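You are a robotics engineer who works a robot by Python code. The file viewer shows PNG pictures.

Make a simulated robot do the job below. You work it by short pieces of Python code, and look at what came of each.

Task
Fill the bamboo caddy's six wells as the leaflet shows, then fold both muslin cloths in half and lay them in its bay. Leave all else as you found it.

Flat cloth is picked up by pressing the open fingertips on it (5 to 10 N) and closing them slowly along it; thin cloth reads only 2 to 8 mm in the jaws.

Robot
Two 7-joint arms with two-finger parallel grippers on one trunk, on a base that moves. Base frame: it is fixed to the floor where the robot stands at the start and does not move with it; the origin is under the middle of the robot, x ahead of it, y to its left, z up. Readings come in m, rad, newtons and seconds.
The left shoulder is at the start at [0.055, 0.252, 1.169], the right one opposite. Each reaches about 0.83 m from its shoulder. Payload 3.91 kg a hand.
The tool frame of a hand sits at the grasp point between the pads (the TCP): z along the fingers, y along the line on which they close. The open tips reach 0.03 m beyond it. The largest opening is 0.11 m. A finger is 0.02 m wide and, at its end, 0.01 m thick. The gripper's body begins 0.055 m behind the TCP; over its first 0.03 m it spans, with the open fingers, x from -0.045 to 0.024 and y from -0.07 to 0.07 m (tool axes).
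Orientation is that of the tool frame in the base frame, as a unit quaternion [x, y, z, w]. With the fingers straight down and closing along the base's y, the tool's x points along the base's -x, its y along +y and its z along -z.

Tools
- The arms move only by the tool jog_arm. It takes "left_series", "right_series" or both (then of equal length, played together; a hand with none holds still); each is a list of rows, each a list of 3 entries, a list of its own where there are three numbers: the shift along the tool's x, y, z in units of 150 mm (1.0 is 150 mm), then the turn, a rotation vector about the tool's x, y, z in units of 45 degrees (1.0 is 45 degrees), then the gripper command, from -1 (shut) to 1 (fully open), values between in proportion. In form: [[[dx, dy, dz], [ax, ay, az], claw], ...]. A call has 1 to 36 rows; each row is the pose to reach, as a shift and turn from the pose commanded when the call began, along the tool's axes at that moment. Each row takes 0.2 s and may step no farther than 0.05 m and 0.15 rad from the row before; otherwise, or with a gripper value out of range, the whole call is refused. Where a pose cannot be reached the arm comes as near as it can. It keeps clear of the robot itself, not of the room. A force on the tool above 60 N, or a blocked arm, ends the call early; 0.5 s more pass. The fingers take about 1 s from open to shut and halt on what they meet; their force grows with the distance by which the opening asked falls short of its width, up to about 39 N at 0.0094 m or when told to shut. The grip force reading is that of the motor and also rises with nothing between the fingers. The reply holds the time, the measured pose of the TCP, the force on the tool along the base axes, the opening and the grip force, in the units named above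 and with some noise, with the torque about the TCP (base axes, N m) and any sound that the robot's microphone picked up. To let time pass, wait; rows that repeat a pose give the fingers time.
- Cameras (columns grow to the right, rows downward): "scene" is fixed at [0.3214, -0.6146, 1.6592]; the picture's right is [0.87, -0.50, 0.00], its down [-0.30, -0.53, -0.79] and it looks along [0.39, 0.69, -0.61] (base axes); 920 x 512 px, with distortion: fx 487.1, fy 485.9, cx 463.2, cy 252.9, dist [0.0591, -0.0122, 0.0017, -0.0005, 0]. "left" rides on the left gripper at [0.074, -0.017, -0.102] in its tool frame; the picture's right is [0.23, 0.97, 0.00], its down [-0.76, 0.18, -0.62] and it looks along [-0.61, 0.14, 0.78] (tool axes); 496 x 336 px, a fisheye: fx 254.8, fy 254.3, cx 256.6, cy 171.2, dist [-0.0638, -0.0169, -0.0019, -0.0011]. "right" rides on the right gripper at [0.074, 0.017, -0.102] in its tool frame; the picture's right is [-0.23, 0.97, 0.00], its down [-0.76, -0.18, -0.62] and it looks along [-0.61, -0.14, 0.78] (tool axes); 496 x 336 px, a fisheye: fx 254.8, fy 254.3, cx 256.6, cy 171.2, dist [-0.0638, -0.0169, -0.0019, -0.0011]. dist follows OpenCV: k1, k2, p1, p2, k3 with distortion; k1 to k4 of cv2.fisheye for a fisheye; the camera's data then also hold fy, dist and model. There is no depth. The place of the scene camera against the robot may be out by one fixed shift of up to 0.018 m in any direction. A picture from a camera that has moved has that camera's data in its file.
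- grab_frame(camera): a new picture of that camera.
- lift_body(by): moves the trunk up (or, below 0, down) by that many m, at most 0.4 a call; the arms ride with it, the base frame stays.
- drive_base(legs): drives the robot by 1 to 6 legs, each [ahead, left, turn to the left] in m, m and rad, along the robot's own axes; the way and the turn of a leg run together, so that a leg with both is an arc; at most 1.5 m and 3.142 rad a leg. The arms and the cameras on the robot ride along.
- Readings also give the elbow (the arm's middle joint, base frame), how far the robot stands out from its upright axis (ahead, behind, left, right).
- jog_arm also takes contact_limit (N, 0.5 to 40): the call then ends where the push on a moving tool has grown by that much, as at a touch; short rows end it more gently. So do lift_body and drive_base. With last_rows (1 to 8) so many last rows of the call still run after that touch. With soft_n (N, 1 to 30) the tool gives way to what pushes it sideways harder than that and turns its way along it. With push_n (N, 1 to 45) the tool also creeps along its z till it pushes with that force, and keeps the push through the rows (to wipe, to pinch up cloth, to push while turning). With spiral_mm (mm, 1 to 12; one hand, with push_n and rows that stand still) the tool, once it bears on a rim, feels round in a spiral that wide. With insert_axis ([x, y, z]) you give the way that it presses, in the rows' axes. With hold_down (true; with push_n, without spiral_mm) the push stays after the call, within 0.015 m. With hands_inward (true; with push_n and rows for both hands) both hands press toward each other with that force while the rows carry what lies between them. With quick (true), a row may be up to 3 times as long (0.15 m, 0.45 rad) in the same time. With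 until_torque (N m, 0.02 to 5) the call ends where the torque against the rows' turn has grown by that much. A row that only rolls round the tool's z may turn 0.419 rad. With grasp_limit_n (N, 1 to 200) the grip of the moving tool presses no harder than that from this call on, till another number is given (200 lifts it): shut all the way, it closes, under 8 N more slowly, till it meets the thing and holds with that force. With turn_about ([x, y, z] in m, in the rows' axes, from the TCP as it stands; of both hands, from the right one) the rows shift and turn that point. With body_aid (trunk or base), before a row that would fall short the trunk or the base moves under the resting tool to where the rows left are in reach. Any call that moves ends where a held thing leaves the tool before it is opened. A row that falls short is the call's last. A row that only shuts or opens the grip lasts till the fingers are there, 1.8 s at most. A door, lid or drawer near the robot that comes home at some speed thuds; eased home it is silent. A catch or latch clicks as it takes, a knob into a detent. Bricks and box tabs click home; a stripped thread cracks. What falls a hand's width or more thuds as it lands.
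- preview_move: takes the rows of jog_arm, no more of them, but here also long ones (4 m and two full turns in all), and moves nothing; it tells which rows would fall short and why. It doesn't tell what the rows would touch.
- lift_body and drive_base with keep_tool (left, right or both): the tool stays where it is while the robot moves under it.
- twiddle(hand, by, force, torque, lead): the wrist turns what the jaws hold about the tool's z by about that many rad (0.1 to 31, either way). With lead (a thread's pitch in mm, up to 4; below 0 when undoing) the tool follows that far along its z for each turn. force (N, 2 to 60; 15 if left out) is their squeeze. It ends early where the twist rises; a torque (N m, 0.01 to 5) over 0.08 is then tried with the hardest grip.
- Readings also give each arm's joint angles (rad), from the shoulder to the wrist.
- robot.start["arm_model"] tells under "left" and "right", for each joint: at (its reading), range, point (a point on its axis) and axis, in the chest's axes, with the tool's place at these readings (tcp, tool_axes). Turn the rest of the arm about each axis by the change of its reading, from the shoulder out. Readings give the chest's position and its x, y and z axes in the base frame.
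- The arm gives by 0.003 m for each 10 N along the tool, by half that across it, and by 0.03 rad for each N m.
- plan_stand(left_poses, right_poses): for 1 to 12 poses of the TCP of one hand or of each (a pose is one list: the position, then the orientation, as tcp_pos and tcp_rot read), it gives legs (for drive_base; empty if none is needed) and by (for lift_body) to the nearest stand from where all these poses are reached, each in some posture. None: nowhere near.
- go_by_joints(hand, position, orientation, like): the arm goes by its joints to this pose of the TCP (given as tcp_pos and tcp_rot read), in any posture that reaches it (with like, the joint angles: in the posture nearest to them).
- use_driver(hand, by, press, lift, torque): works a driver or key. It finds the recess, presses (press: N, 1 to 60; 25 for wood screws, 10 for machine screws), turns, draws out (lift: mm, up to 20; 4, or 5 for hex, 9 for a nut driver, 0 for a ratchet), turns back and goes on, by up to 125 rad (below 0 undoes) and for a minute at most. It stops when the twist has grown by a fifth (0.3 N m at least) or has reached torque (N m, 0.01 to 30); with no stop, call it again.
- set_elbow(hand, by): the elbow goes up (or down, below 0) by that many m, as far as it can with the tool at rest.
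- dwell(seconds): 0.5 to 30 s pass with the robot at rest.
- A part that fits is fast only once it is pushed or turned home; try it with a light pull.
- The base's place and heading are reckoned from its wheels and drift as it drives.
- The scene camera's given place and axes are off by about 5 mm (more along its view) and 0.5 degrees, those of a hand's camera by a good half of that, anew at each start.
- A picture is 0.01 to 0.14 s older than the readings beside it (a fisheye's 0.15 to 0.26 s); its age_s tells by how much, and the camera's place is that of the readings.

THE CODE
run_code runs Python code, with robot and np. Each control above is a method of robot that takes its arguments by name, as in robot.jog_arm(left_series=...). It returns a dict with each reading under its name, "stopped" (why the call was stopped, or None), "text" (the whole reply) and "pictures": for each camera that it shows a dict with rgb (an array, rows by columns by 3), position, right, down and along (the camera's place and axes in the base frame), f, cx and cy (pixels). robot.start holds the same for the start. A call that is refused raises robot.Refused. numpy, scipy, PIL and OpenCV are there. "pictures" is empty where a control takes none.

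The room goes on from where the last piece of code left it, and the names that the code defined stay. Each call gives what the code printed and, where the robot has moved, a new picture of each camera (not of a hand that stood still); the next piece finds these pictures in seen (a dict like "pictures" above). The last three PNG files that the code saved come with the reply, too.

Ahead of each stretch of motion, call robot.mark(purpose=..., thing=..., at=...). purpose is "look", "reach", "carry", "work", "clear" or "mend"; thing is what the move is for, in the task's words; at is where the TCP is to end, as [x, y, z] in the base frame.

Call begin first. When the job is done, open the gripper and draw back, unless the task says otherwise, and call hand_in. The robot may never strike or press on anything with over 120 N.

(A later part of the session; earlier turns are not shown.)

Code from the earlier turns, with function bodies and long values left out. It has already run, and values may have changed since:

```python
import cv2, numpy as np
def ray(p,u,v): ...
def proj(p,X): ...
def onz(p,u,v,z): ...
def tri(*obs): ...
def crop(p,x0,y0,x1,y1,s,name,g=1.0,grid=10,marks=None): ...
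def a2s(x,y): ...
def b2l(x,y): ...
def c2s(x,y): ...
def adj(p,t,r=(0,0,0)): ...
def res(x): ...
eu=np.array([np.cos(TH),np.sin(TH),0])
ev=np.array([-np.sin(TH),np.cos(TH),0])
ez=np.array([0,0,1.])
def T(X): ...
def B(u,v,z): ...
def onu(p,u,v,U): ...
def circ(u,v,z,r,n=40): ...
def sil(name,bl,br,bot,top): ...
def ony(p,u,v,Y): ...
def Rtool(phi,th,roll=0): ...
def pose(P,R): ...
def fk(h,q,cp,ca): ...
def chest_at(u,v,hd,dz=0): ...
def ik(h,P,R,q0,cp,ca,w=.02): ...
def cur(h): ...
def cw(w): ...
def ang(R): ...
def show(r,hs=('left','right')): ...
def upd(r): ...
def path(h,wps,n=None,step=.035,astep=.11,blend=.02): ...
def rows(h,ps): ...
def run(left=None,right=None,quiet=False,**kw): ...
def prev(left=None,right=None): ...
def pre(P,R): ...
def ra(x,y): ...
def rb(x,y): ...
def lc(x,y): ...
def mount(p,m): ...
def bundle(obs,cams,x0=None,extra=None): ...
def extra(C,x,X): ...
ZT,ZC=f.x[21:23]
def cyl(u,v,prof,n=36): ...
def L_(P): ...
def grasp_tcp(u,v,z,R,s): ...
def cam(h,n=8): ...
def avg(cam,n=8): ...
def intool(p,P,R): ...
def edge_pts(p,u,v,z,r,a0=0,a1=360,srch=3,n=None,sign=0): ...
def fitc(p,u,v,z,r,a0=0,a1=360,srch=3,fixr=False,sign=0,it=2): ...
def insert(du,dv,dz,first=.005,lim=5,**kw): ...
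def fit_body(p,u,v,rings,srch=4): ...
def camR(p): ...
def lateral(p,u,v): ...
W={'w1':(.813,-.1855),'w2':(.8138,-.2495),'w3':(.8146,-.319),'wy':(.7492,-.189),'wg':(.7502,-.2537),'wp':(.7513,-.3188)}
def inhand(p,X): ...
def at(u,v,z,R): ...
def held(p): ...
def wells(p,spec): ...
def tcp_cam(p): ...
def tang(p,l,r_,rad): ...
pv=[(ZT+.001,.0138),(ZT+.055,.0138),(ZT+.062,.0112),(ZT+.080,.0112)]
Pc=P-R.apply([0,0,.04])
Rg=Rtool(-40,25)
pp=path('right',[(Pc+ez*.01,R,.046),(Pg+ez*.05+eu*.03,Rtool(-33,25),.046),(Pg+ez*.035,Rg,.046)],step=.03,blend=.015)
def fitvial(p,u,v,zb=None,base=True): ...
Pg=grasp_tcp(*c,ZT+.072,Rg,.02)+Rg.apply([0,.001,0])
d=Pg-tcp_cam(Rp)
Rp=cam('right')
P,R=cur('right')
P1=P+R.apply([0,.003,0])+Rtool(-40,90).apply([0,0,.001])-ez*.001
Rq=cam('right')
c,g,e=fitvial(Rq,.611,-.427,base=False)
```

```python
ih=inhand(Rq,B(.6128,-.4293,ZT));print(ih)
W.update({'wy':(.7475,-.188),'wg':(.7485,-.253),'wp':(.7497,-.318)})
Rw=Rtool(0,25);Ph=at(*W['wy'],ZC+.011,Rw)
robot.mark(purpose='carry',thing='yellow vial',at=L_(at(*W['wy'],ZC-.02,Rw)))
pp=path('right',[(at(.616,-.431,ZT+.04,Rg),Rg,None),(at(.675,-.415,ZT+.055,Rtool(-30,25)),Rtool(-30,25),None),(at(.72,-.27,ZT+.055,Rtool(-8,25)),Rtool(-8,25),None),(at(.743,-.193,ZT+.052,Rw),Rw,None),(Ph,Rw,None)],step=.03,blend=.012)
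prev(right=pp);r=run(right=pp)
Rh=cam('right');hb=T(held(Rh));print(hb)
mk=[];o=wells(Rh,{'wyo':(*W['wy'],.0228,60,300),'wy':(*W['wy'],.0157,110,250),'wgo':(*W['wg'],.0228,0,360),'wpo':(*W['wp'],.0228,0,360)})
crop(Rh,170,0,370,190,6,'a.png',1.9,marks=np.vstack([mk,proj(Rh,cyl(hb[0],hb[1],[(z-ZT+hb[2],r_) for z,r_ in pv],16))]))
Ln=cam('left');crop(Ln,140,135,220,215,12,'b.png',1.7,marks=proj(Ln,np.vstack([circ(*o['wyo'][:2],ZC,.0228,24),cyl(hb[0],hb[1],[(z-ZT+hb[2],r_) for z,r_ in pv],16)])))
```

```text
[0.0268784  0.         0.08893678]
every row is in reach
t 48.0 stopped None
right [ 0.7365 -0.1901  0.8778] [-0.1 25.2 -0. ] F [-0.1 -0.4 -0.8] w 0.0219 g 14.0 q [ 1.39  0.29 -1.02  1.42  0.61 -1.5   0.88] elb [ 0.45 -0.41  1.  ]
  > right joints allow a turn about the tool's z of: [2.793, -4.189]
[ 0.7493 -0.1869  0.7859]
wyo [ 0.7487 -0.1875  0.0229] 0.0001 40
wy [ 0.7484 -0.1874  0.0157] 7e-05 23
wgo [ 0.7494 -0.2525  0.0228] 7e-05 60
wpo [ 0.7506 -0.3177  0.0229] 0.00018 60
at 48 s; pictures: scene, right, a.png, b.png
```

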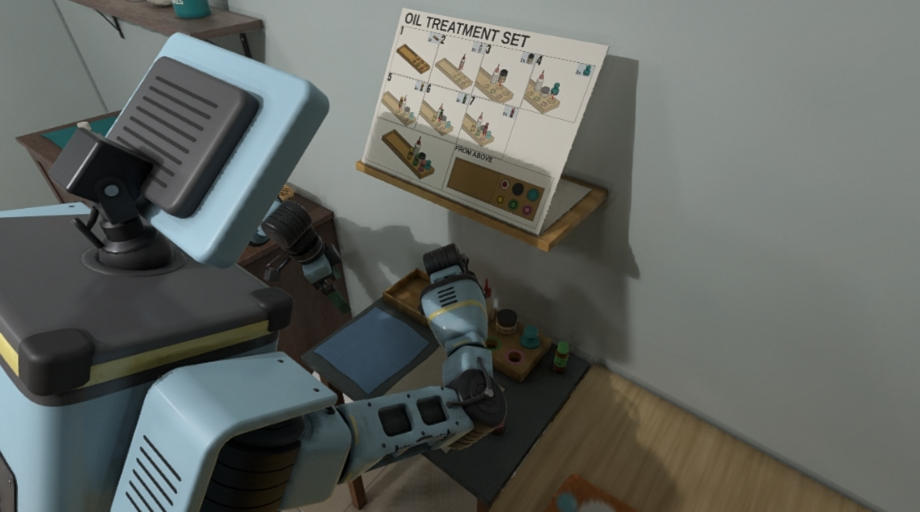

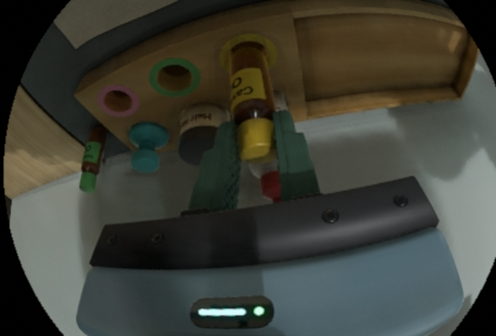

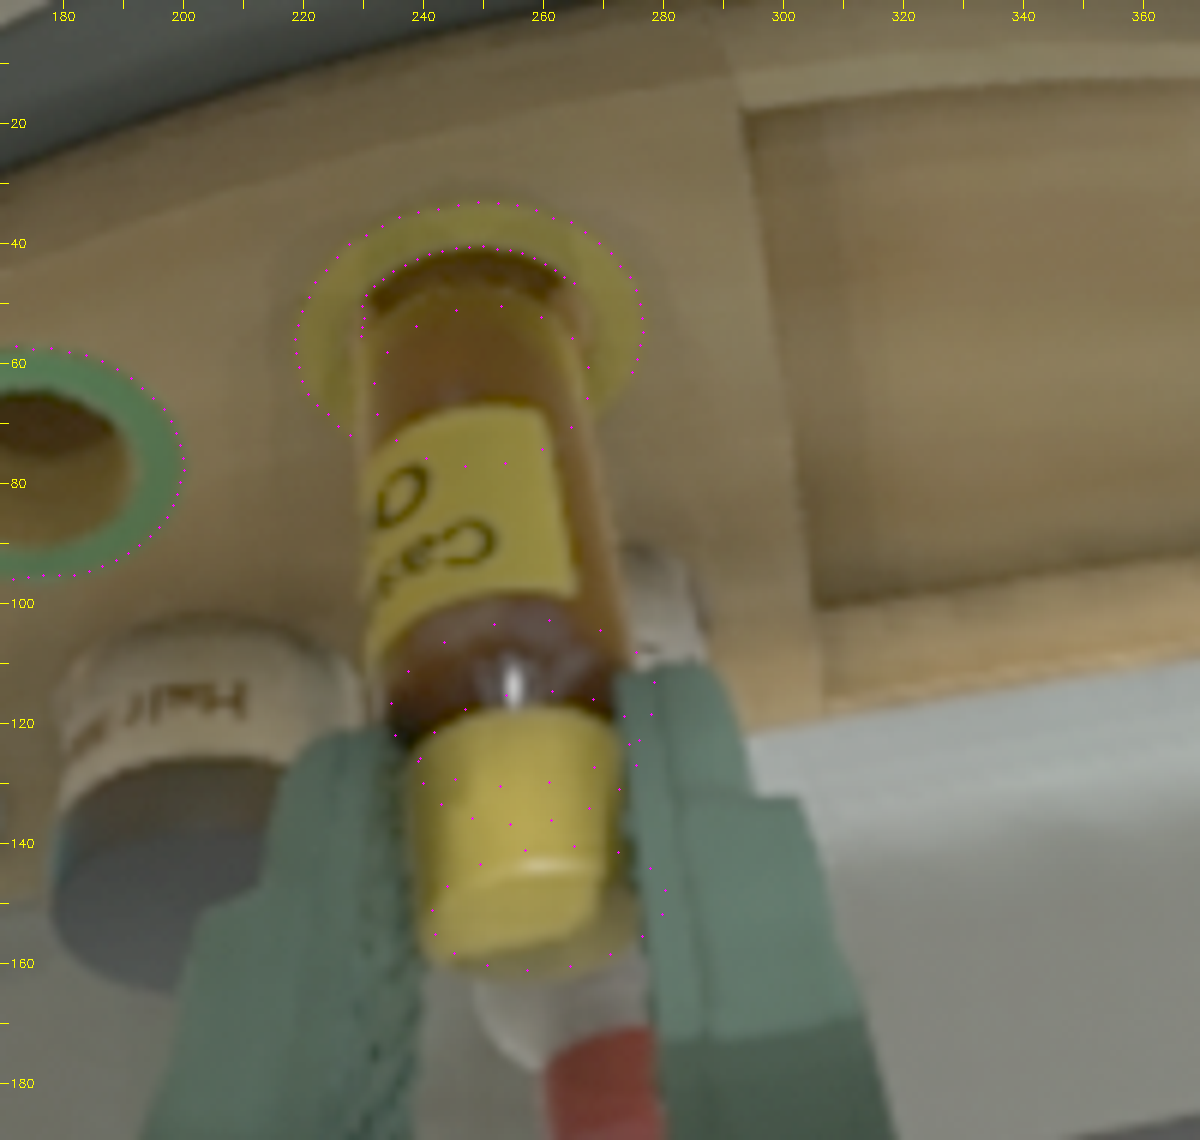

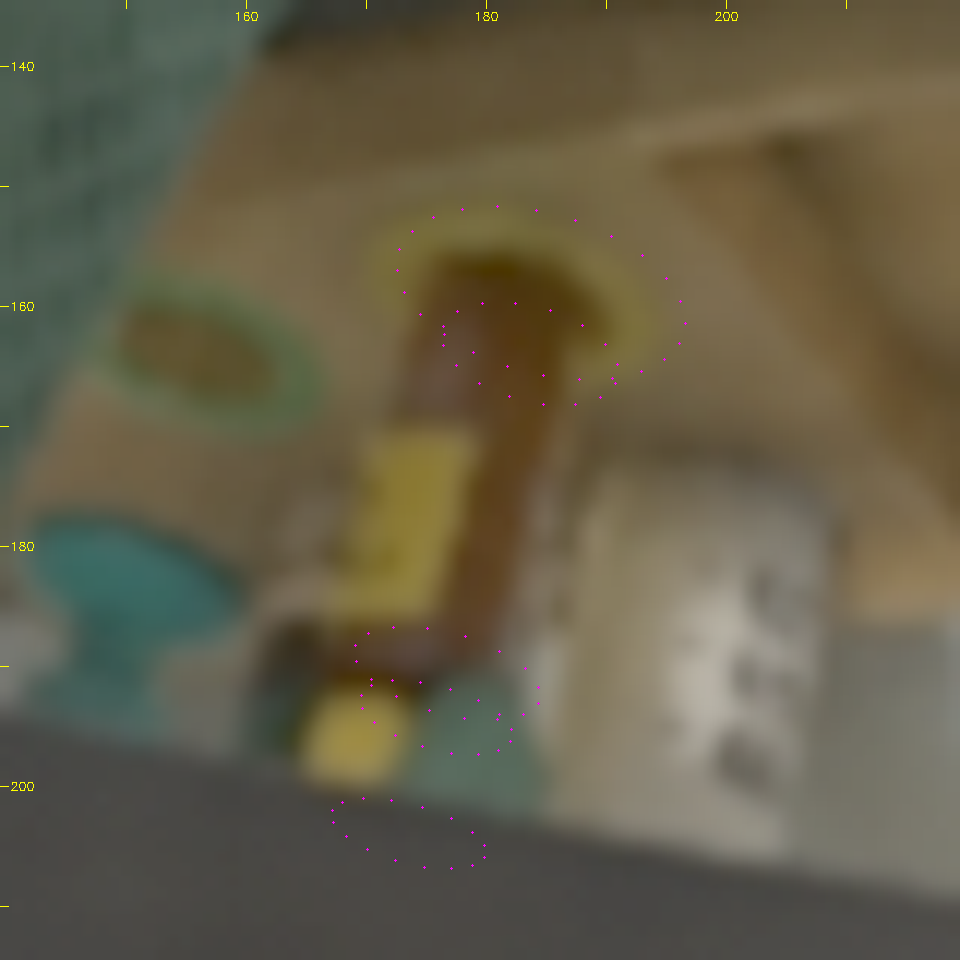

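```python
c,e,s=fitc(Rh,.747,-.188,hb[2]+.0005,.0142,115,245,srch=2,fixr=True);print(c.round(4),s)
d=o['wyo'][:2]-c[:2];print(d)
crop(Rh,215,25,285,85,12,'a.png',2.2,marks=e)
if np.abs(d-[.0016,.0006]).max()<.0012:
    r=insert(*d,.034,first=.004,lim=4)
    Ri=cam('right');print(T(held(Ri)));crop(Ri,170,10,370,200,4,'b.png',1.9)
```

```text
[ 0.7459 -0.1885  0.0142] 0.00019622717734983815
[0.00281078 0.00098343]
at 48 s; pictures: a.png
```

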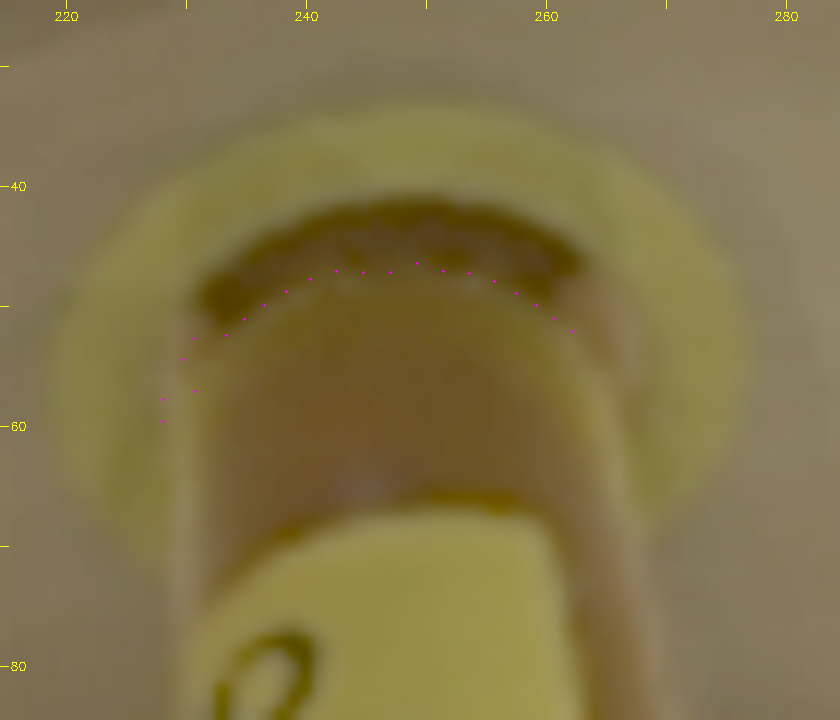

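```python
r=insert(.0025,.0009,.034,first=.004,lim=4)
Ri=cam('right');print(T(held(Ri)));crop(Ri,170,10,370,200,4,'b.png',1.9)
```

```text
t 50.1 stopped stopped in row 7 (right hand): the force on the tool changed by as much as was asked; the commanded pose now lies on the row's line, as far along as the tool got
right [ 0.7371 -0.1883  0.8506] [-0.2 25.1  0.1] F [-0.1 -0.2 -0.2] w 0.0219 g 14.7 q [ 1.35  0.28 -1.03  1.37  0.58 -1.44  0.87] elb [ 0.44 -0.41  0.99]
  > right joints allow a turn about the tool's z of: [2.793, -4.363]
  > stopped in row 7 (right hand): the force on the tool changed by as much as was asked; the commanded pose now lies on the row's line, as far along as the tool got
sank 0.0272
[ 0.7509 -0.1858  0.7583]
at 50 s; pictures: scene, right, b.png
```

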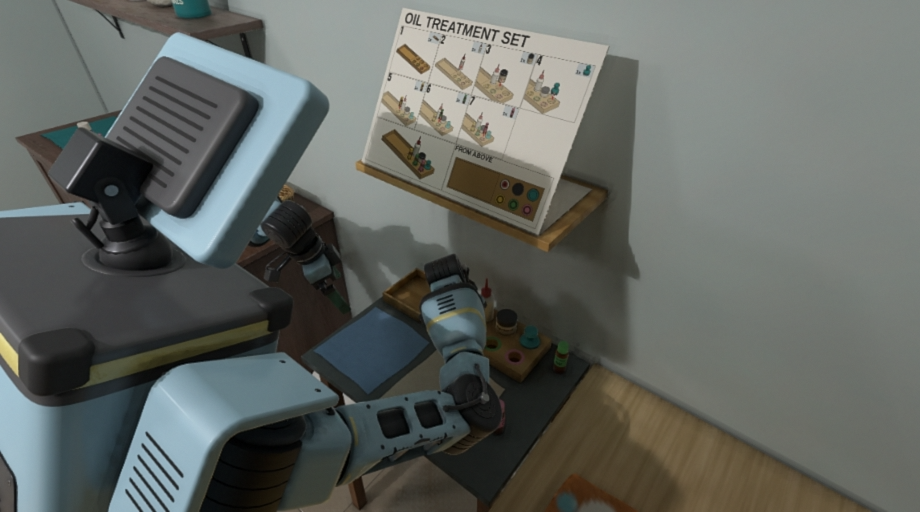

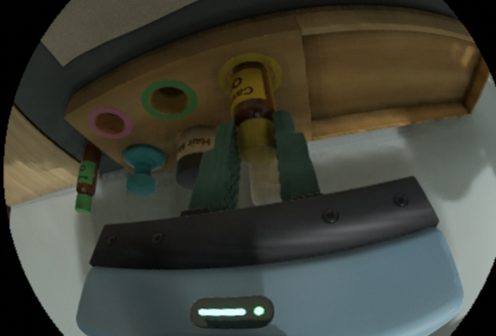

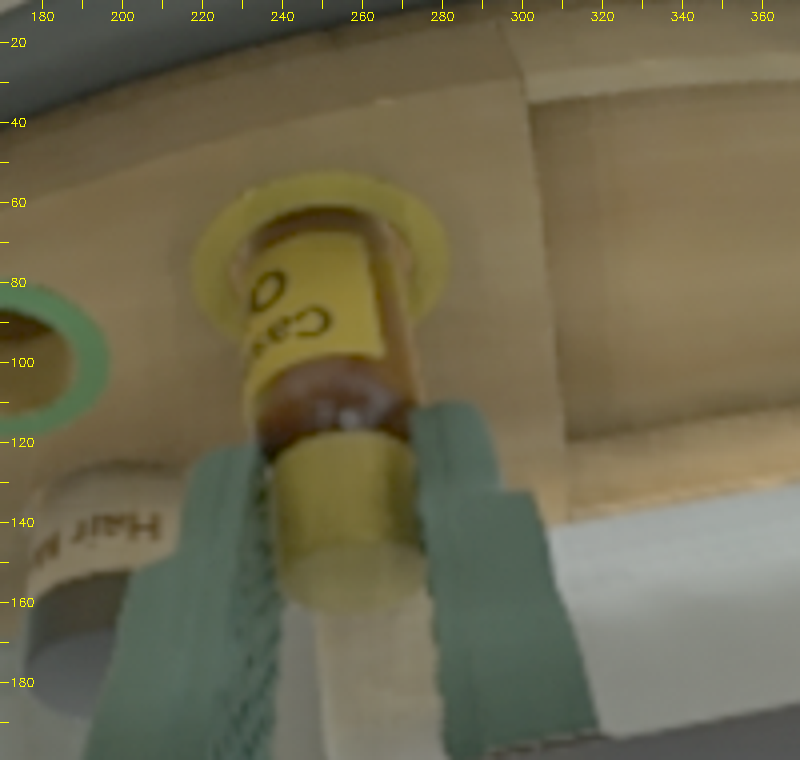

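```python
P,R=cur('right');Pc=P-R.apply([0,0,.045])
robot.mark(purpose='clear',thing='yellow vial',at=L_(Pc))
r=run(right=[(P,R,cw(.046))],quiet=True)
Rg=Rtool(0,25);Pg=grasp_tcp(.8070,-.4050,ZT+.0735,Rg,.02)
robot.mark(purpose='reach',thing='green vial',at=L_(Pg))
pp=path('right',[(Pc,R,.046),(B(.745,-.33,.895),Rg,.046),(Pg+ez*.042-eu*.012,Rg,.046),(Pg+ez*.03-eu*.006,Rg,.046)],step=.03,blend=.015)
prev(right=pp);r=run(right=pp)
Rp=cam('right')
def fitvial(p,u,v,zb=None,srch=4):
    zb=ZT if zb is None else zb
    ph=np.degrees(np.arctan2(v-T(p['position'])[1],u-T(p['position'])[0]))
    return fit_body(p,u,v,[(zb+.081,.0112,ph-80,ph+80,1,0),(zb+.0005,.0142,ph+110,ph+250,0,0)],srch)
c,g,e=fitvial(Rp,.807,-.405);print(c,g,lateral(Rp,*c),T(tcp_cam(Rp)))
crop(Rp,170,0,370,200,5,'a.png',1.9,marks=np.vstack([e,proj(Rp,cyl(*c,pv,16))]))
```

```text
every row is in reach
t 53.6 stopped None
right [ 0.7947 -0.4056  0.8708] [-0.2 25.1  0.2] F [-0.5 -0.4 -0.1] w 0.0461 g 0.1 q [ 1.39  0.57 -0.86  1.18  0.81 -1.28  0.41] elb [ 0.42 -0.5   1.02]
  > right joints allow a turn about the tool's z of: [3.491, -3.491]
[ 0.80598353 -0.4042696 ] [(np.float64(0.8302), np.float64(0.0112)), (np.float64(0.7501), np.float64(0.0142))] -0.0019844018828654372 [ 0.7949 -0.4019  0.8704]
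at 54 s; pictures: scene, right, a.png
```

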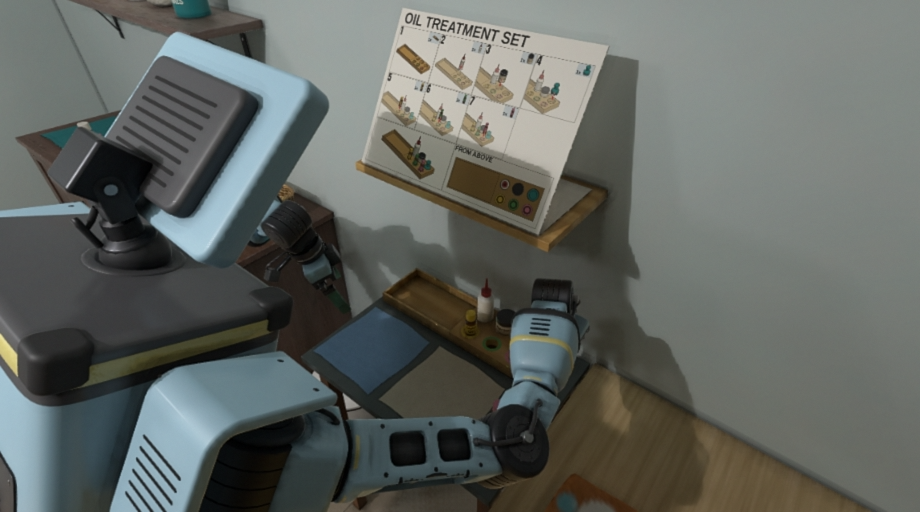

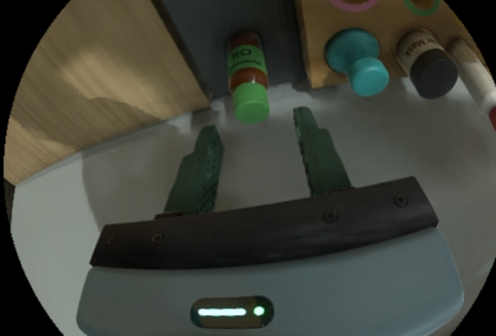

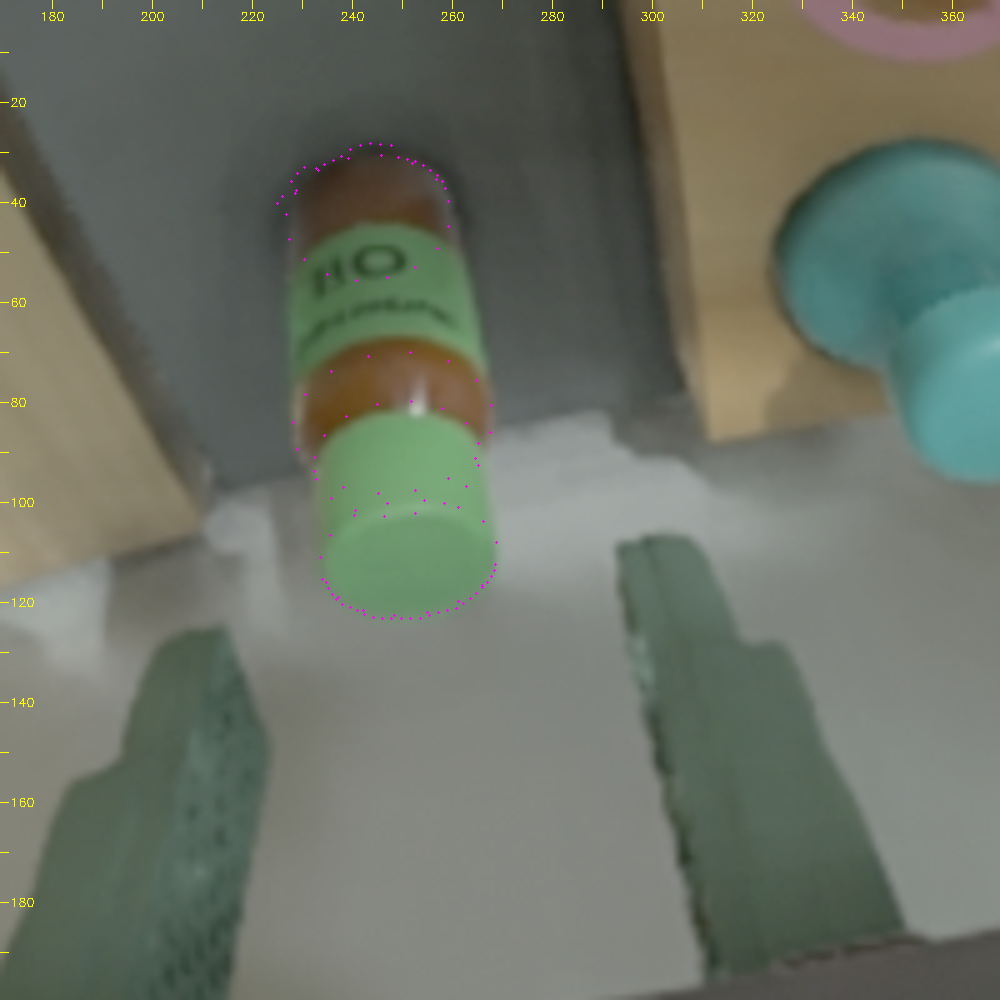

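```python
def pick_vial(c,Rp,Rg,dl=0):
    P,R=cur('right');Pg=grasp_tcp(*c,ZT+.0735,Rg,.0195)+Rg.apply([0,.0012+dl,0]);d=Pg-tcp_cam(Rp);print(T(d))
    ps=path('right',[(P+d*[1,1,.3],Rg,.046),(P+d,Rg,.04)],step=.015,blend=.005)
    return run(right=ps+[(P+d,Rg,-1.)],grasp_limit_n=16)
r=pick_vial(c,Rp,Rg,.0007)
Rq=cam('right');c,g,e=fitvial(Rq,*c);print(c,g,lateral(Rq,*c),inhand(Rq,B(*c,ZT+.072)))
crop(Rq,170,20,370,200,4,'b.png',1.9,marks=e)
ih=inhand(Rq,B(*c,ZT));print(ih)
if .019<r['right_width']<.03:
    Rw=Rtool(0,25);Ph=at(*W['wg'],ZC+.011,Rw)
    robot.mark(purpose='carry',thing='green vial',at=L_(at(*W['wg'],ZC-.02,Rw)))
    pp=path('right',[(at(.803,-.404,ZT+.04,Rg),Rg,None),(at(.748,-.38,ZT+.053,Rg),Rg,None),(at(.745,-.26,ZT+.052,Rw),Rw,None),(Ph,Rw,None)],step=.028,blend=.012)
    r=run(right=pp)
    Rh=cam('right');hb=T(held(Rh));print(hb)
    mk=[];o=wells(Rh,{'wgo':(*W['wg'],.0228,60,300),'wpo':(*W['wp'],.0228,0,360)})
    c,e,s=fitc(Rh,hb[0],hb[1]-.001,hb[2]+.0005,.0142,115,245,srch=3,fixr=True);print(c.round(4),s);d=o['wgo'][:2]-c[:2];print(d)
    crop(Rh,205,20,295,100,10,'a.png',2.2,marks=np.vstack([mk,e]))
```

```text
[ 0.0028 -0.0004 -0.0296]
t 56.0 stopped None
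right [ 0.7962 -0.4064  0.8438] [ 0.3 24.9 -0.3] F [-1.  -1.1  3.2] w 0.0222 g 13.1 q [ 1.36  0.55 -0.86  1.12  0.79 -1.22  0.38] elb [ 0.42 -0.5   1.01]
  > right joints allow a turn about the tool's z of: [3.491, -3.491]
[ 0.80716307 -0.40486897] [(np.float64(0.8325), np.float64(0.0112)), (np.float64(0.7501), np.float64(0.0142))] -0.0015017786513105286 [-0.00037196  0.          0.02367931]
[0.03011791 0.         0.08890432]
t 58.9 stopped None
right [ 0.7399 -0.254   0.877 ] [ 0.2 25.1  0.1] F [ 0.2 -0.6  0.3] w 0.022 g 13.2 q [ 1.35  0.43 -0.96  1.49  0.65 -1.48  0.79] elb [ 0.43 -0.46  1.  ]
  > right joints allow a turn about the tool's z of: [2.967, -4.189]
[ 0.7497 -0.2503  0.7846]
wgo [ 0.7511 -0.2508  0.023 ] 9e-05 40
wpo [ 0.7521 -0.3161  0.023 ] 0.00017 60
[ 0.7492 -0.2509  0.0142] 0.00019525023464473344
[1.89088849e-03 5.41760800e-05]
at 59 s; pictures: scene, right, b.png, a.png
```

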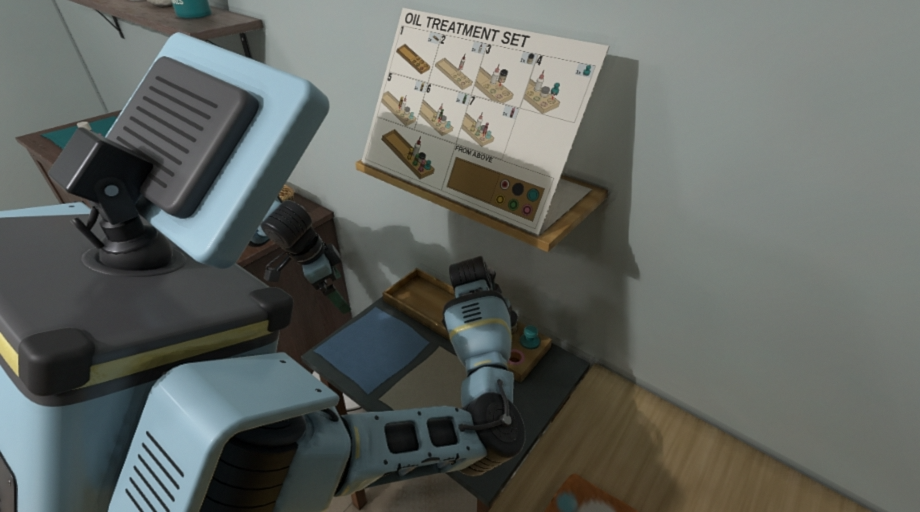

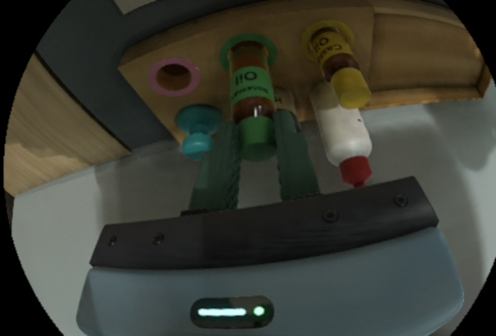

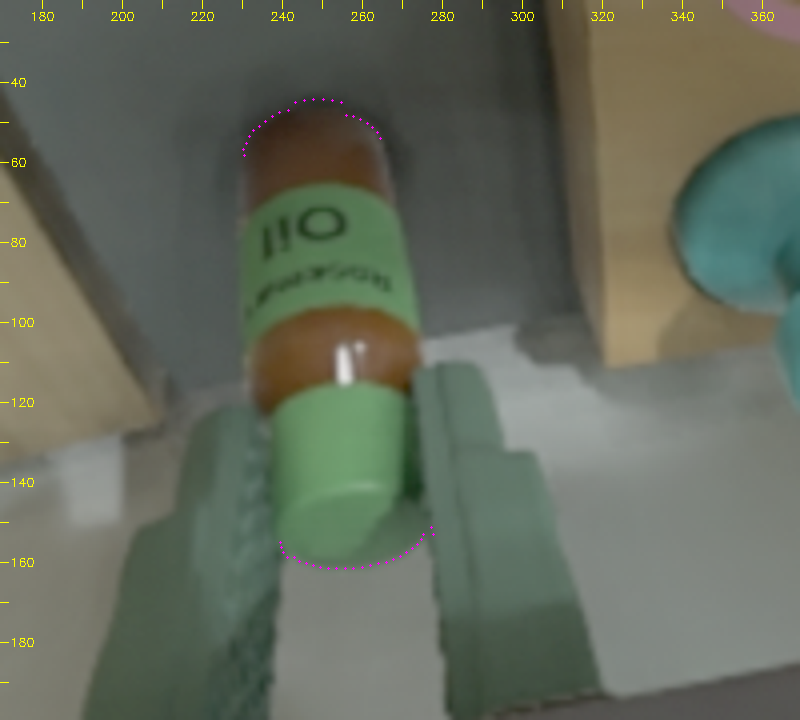

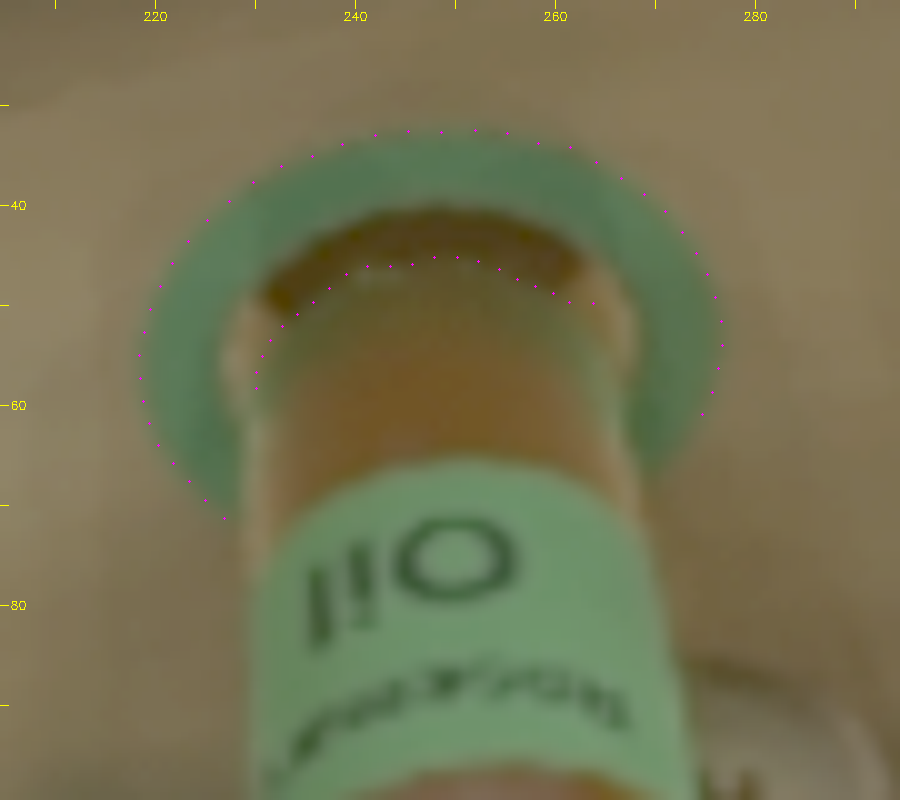

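```python
r=insert(.0023,0.,.033,first=.004,lim=4)
Ri=cam('right');print(T(held(Ri)));crop(Ri,170,10,370,200,4,'b.png',1.9)
```

```text
t 61.0 stopped stopped in row 7 (right hand): the force on the tool changed by as much as was asked; the commanded pose now lies on the row's line, as far along as the tool got
right [ 0.7399 -0.2552  0.8499] [ 0.2 25.1  0.1] F [-1.   0.2  0.8] w 0.022 g 13.3 q [ 1.31  0.42 -0.97  1.44  0.63 -1.42  0.78] elb [ 0.43 -0.46  0.99]
  > right joints allow a turn about the tool's z of: [2.967, -4.189]
  > stopped in row 7 (right hand): the force on the tool changed by as much as was asked; the commanded pose now lies on the row's line, as far along as the tool got
sank 0.0271
[ 0.7508 -0.2532  0.7579]
at 61 s; pictures: scene, right, b.png
```

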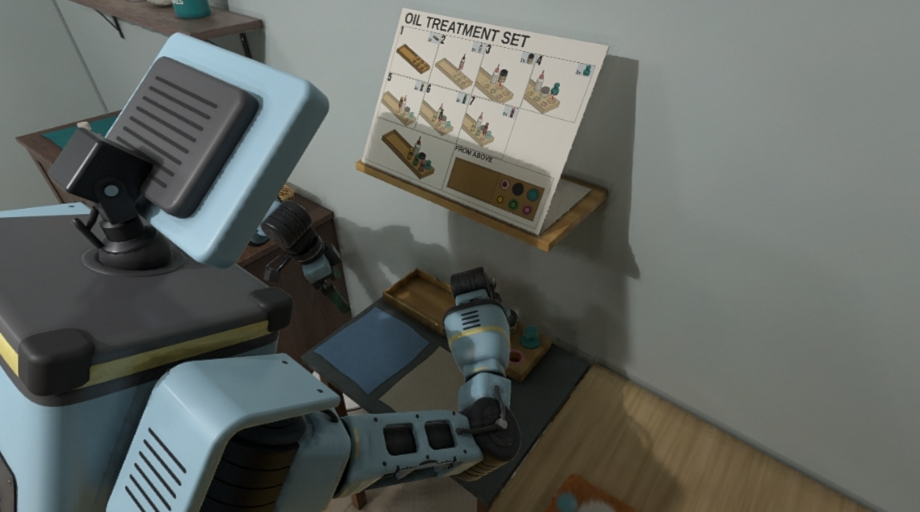

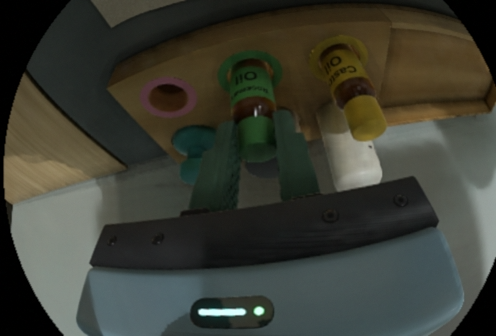

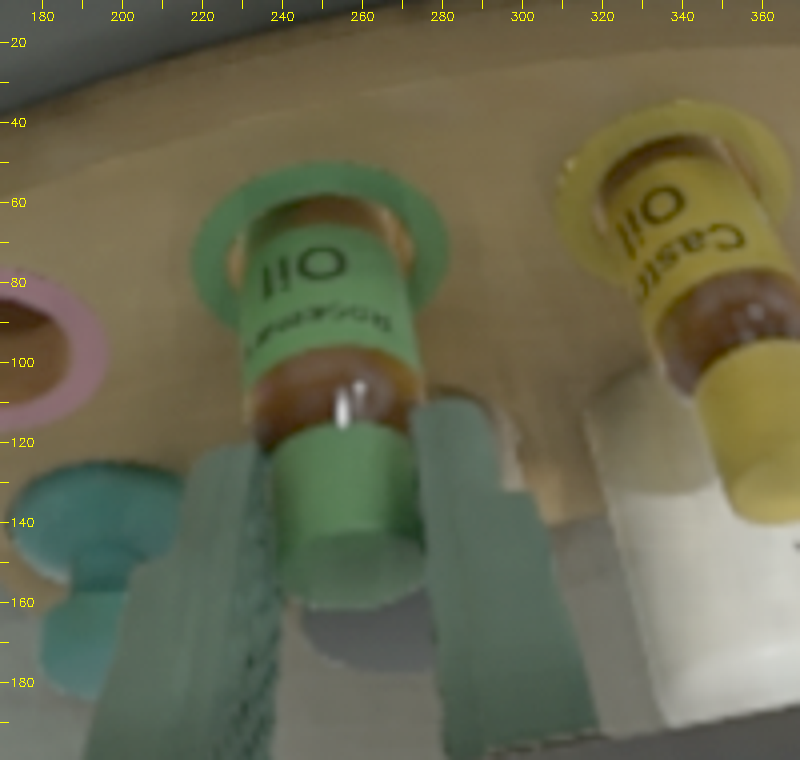

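```python
P,R=cur('right');Pc=P-R.apply([0,0,.045])
robot.mark(purpose='clear',thing='green vial',at=L_(Pc))
r=run(right=[(P,R,cw(.042))],quiet=True)
Rg=Rtool(0,25);Pg=grasp_tcp(.5905,-.3835,ZT+.0735,Rg,.02)
robot.mark(purpose='reach',thing='pink vial',at=L_(Pg))
pp=path('right',[(Pc,R,.042),(Pg+ez*.048+ev*.008+eu*.008,Rg,.046),(Pg+ez*.032,Rg,.046)],step=.03,blend=.015)
prev(right=pp);r=run(right=pp)
Rp=cam('right')
c,g,e=fitvial(Rp,.5905,-.3835,srch=5);print(c,g,lateral(Rp,*c),T(tcp_cam(Rp)))
crop(Rp,170,0,370,200,5,'a.png',1.9,marks=np.vstack([e,proj(Rp,cyl(*c,pv,16))]))
```

```text
every row is in reach
t 64.1 stopped None
right [ 0.5793 -0.3817  0.8746] [-0.2 24.9  0.1] F [ 0.2 -0.3 -0.2] w 0.0462 g 0.0 q [ 0.98  1.   -0.8   2.15  0.76 -1.45  0.92] elb [ 0.29 -0.61  1.01]
  > right joints allow a turn about the tool's z of: [3.316, -4.189]
[ 0.58492799 -0.38210865] [(np.float64(0.8338), np.float64(0.0112)), (np.float64(0.7501), np.float64(0.0142))] -0.0031269797366578443 [ 0.5792 -0.3787  0.8747]
at 64 s; pictures: scene, right, a.png
```

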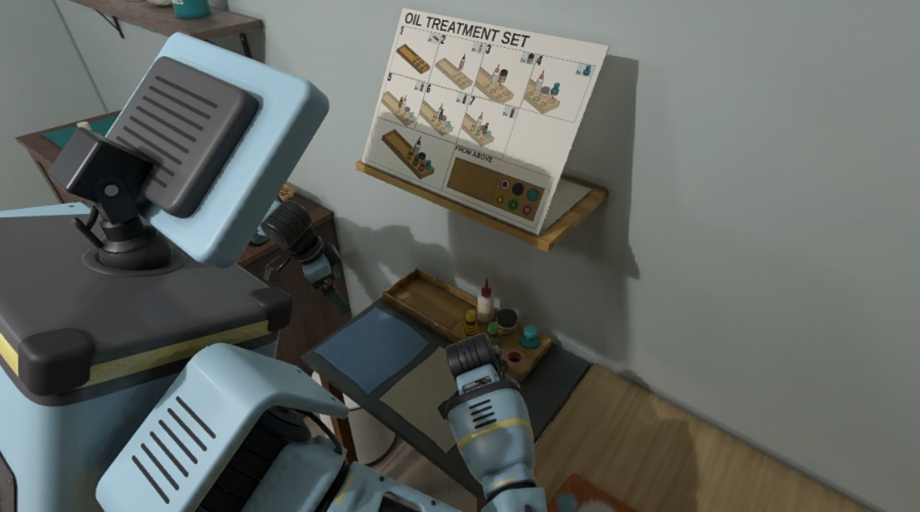

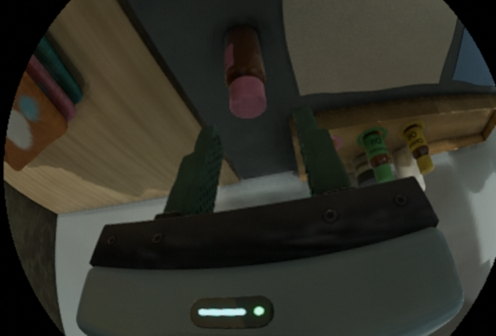

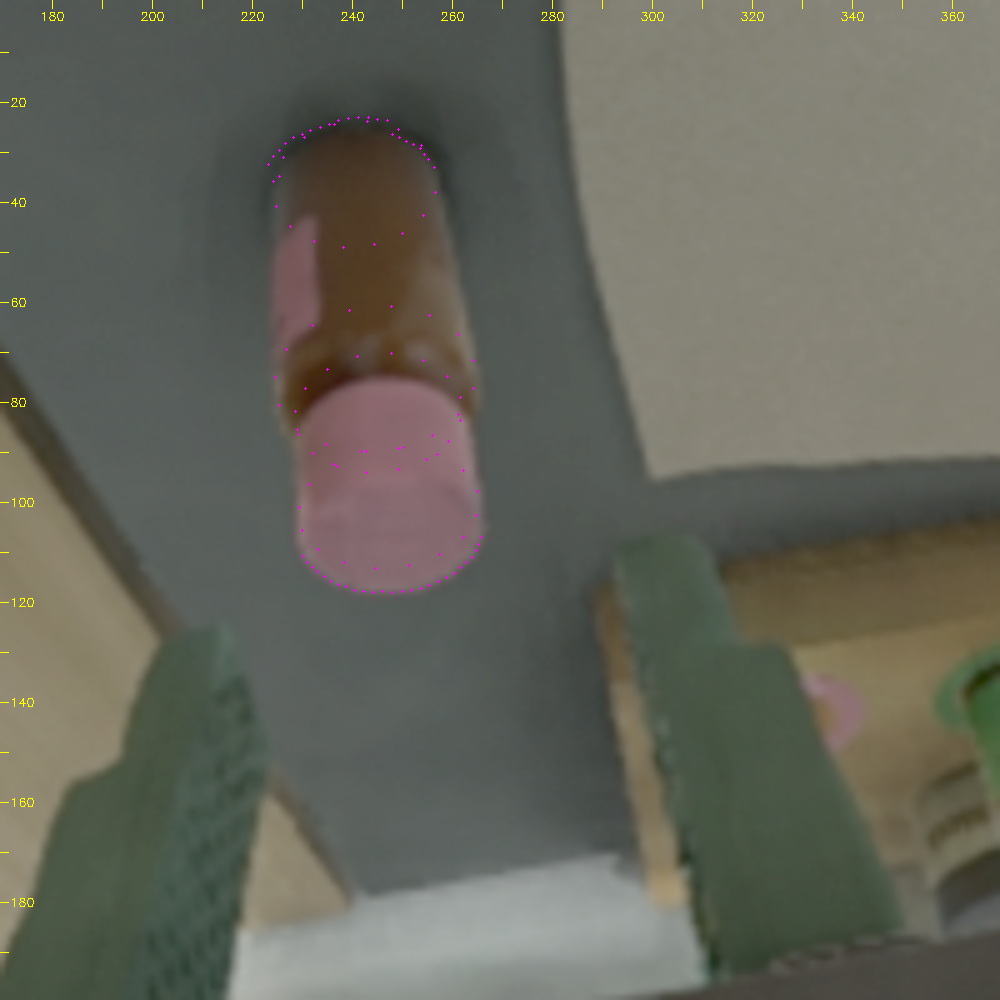

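```python
c=np.array([.588,-.382])
r=pick_vial(c,Rp,Rg,.0005)
Rq=cam('right');c,g,e=fitvial(Rq,*c);print(c,g,lateral(Rq,*c),inhand(Rq,B(*c,ZT+.072)))
crop(Rq,170,20,370,200,4,'b.png',1.9,marks=e)
ih=inhand(Rq,B(*c,ZT));print(ih)
if .019<r['right_width']<.03:
    Rw=Rtool(0,25);Ph=at(*W['wp'],ZC+.011,Rw)
    robot.mark(purpose='carry',thing='pink vial',at=L_(at(*W['wp'],ZC-.02,Rw)))
    pp=path('right',[(at(.595,-.381,ZT+.035,Rg),Rg,None),(at(.68,-.345,ZT+.055,Rg),Rg,None),(at(.743,-.321,ZT+.052,Rw),Rw,None),(Ph,Rw,None)],step=.028,blend=.012)
    r=run(right=pp)
    Rh=cam('right');hb=T(held(Rh));print(hb)
    mk=[];o=wells(Rh,{'wpo':(*W['wp'],.0228,60,300)})
    c,e,s=fitc(Rh,hb[0],hb[1]-.001,hb[2]+.0005,.0142,115,245,srch=3,fixr=True);print(c.round(4),s);d=o['wpo'][:2]-c[:2];print(d)
    crop(Rh,205,20,295,100,10,'a.png',2.2,marks=np.vstack([mk,e]))
```

```text
[ 0.0006 -0.0016 -0.034 ]
t 66.6 stopped None
right [ 0.5785 -0.3846  0.8397] [ 0.1 25.  -0.1] F [0.4 0.5 0.3] w 0.0257 g 14.7 q [ 0.92  0.99 -0.83  2.11  0.69 -1.37  0.91] elb [ 0.28 -0.61  1.01]
  > right joints allow a turn about the tool's z of: [3.316, -4.189]
[ 0.58898067 -0.38344322] [(np.float64(0.8326), np.float64(0.0112)), (np.float64(0.7501), np.float64(0.0142))] -0.0013742214073578021 [-0.00125054  0.          0.0202194 ]
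[0.02941265 0.         0.08536349]
t 69.3 stopped None
right [ 0.7404 -0.3169  0.8753] [ 0.1 25.  -0.1] F [-0.1 -0.1 -0.5] w 0.0256 g 14.9 q [ 1.3   0.55 -0.89  1.51  0.7  -1.44  0.68] elb [ 0.41 -0.49  1.  ]
  > right joints allow a turn about the tool's z of: [3.142, -4.014]
[ 0.7506 -0.3163  0.7851]
wpo [ 0.7511 -0.3186  0.0229] 0.00013 40
[ 0.7502 -0.3144  0.0142] 0.00024202173773939676
[ 0.00082912 -0.00417288]
at 69 s; pictures: scene, right, b.png, a.png
```

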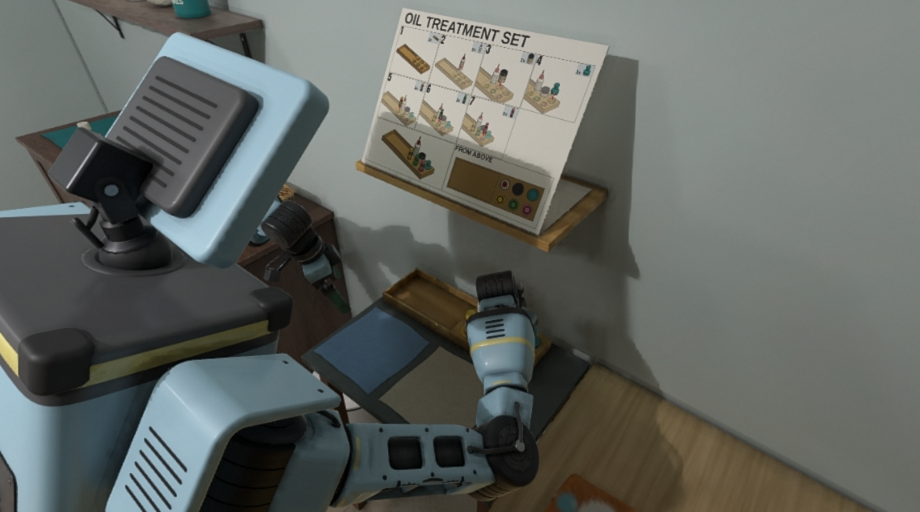

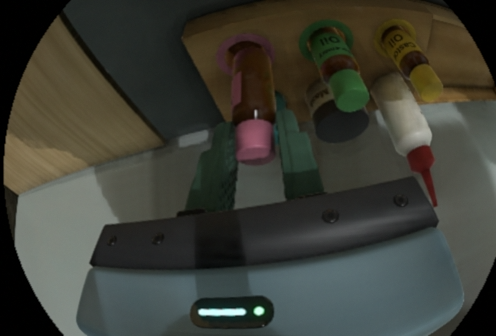

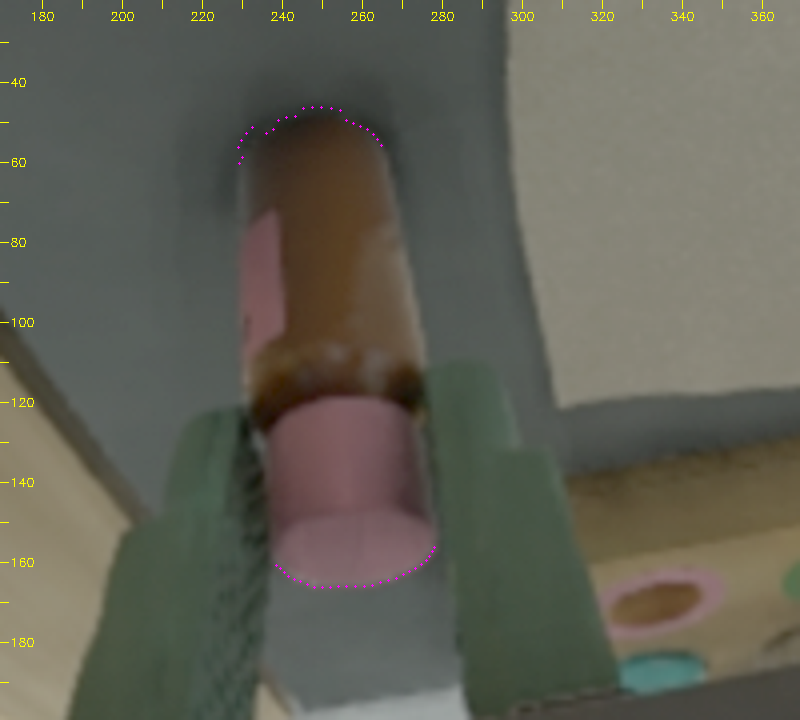

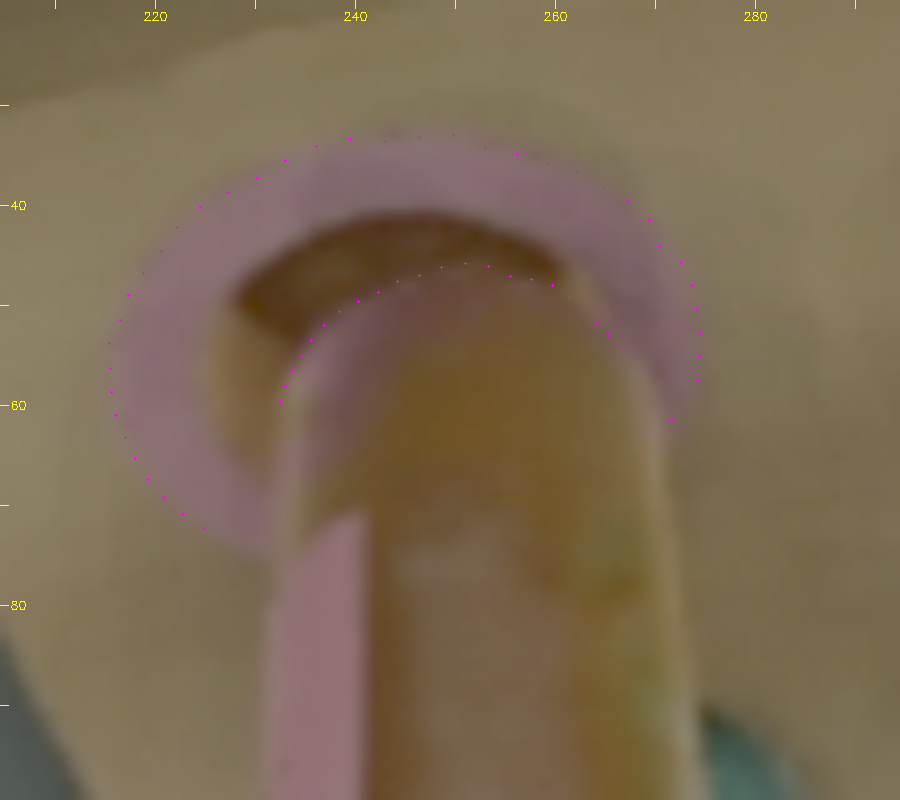

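```python
r=insert(.0005,-.0038,.032,first=.002,lim=4)
Ri=cam('right');print(T(held(Ri)));crop(Ri,170,10,370,200,4,'b.png',1.9)
```

```text
t 70.6 stopped stopped in row 4 (right hand): the force on the tool changed by as much as was asked; the commanded pose now lies on the row's line, as far along as the tool got
right [ 0.7426 -0.3212  0.8687] [ 0.1 25.  -0.1] F [-0.7 -0.6 -0.7] w 0.0255 g 15.4 q [ 1.3   0.55 -0.89  1.49  0.7  -1.42  0.67] elb [ 0.41 -0.49  1.  ]
  > right joints allow a turn about the tool's z of: [3.142, -4.014]
  > stopped in row 4 (right hand): the force on the tool changed by as much as was asked; the commanded pose now lies on the row's line, as far along as the tool got
sank 0.0066
[ 0.752  -0.3178  0.7783]
at 71 s; pictures: scene, right, b.png
```

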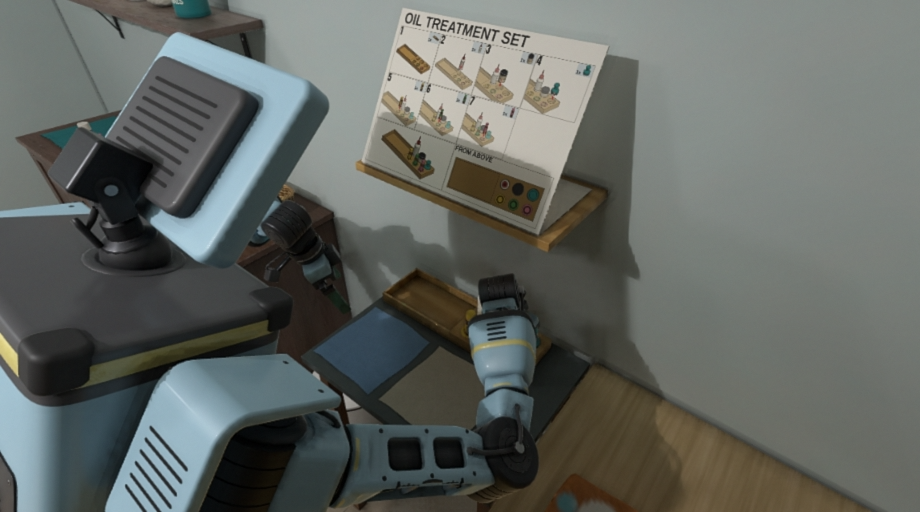

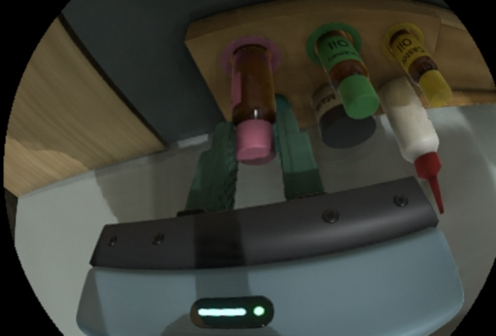

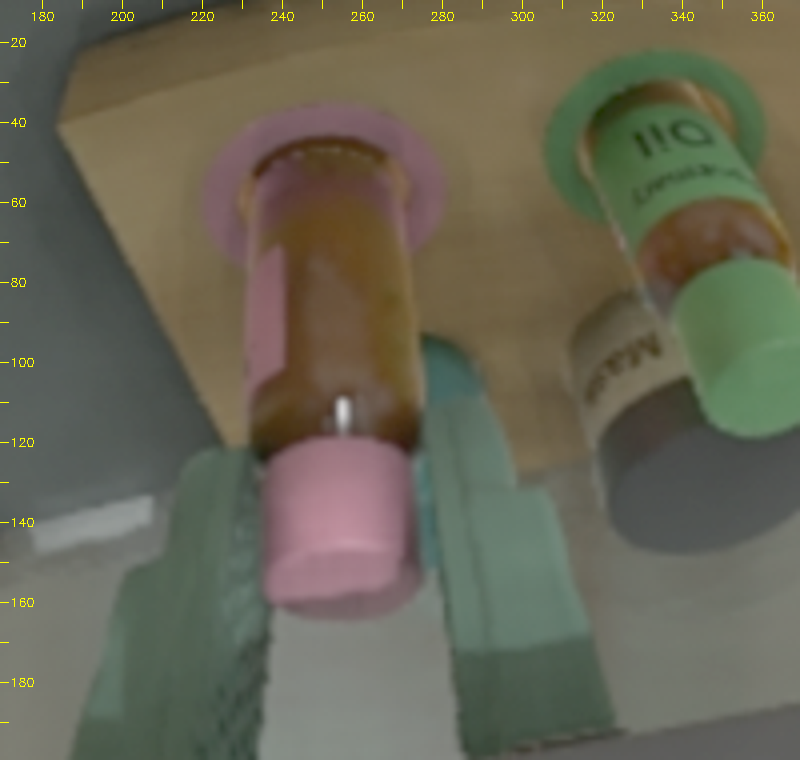

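```python
mk=[];o=wells(Ri,{'wpo':(*W['wp'],.0228,60,300)})
c,e,s=fitc(Ri,o['wpo'][0]+.002,o['wpo'][1],ZC+.001,.0142,115,245,srch=1.5,fixr=True,sign=-1);print(c.round(4),s);d=o['wpo'][:2]-c[:2];print(d)
crop(Ri,215,25,290,90,12,'a.png',2.2,marks=np.vstack([mk,e]))
```

```text
wpo [ 0.7515 -0.3162  0.023 ] 0.0001 40
[ 0.752  -0.3161  0.0142] 0.00016694905046942855
[-4.61897529e-04 -9.75783330e-05]
at 71 s; pictures: a.png
```

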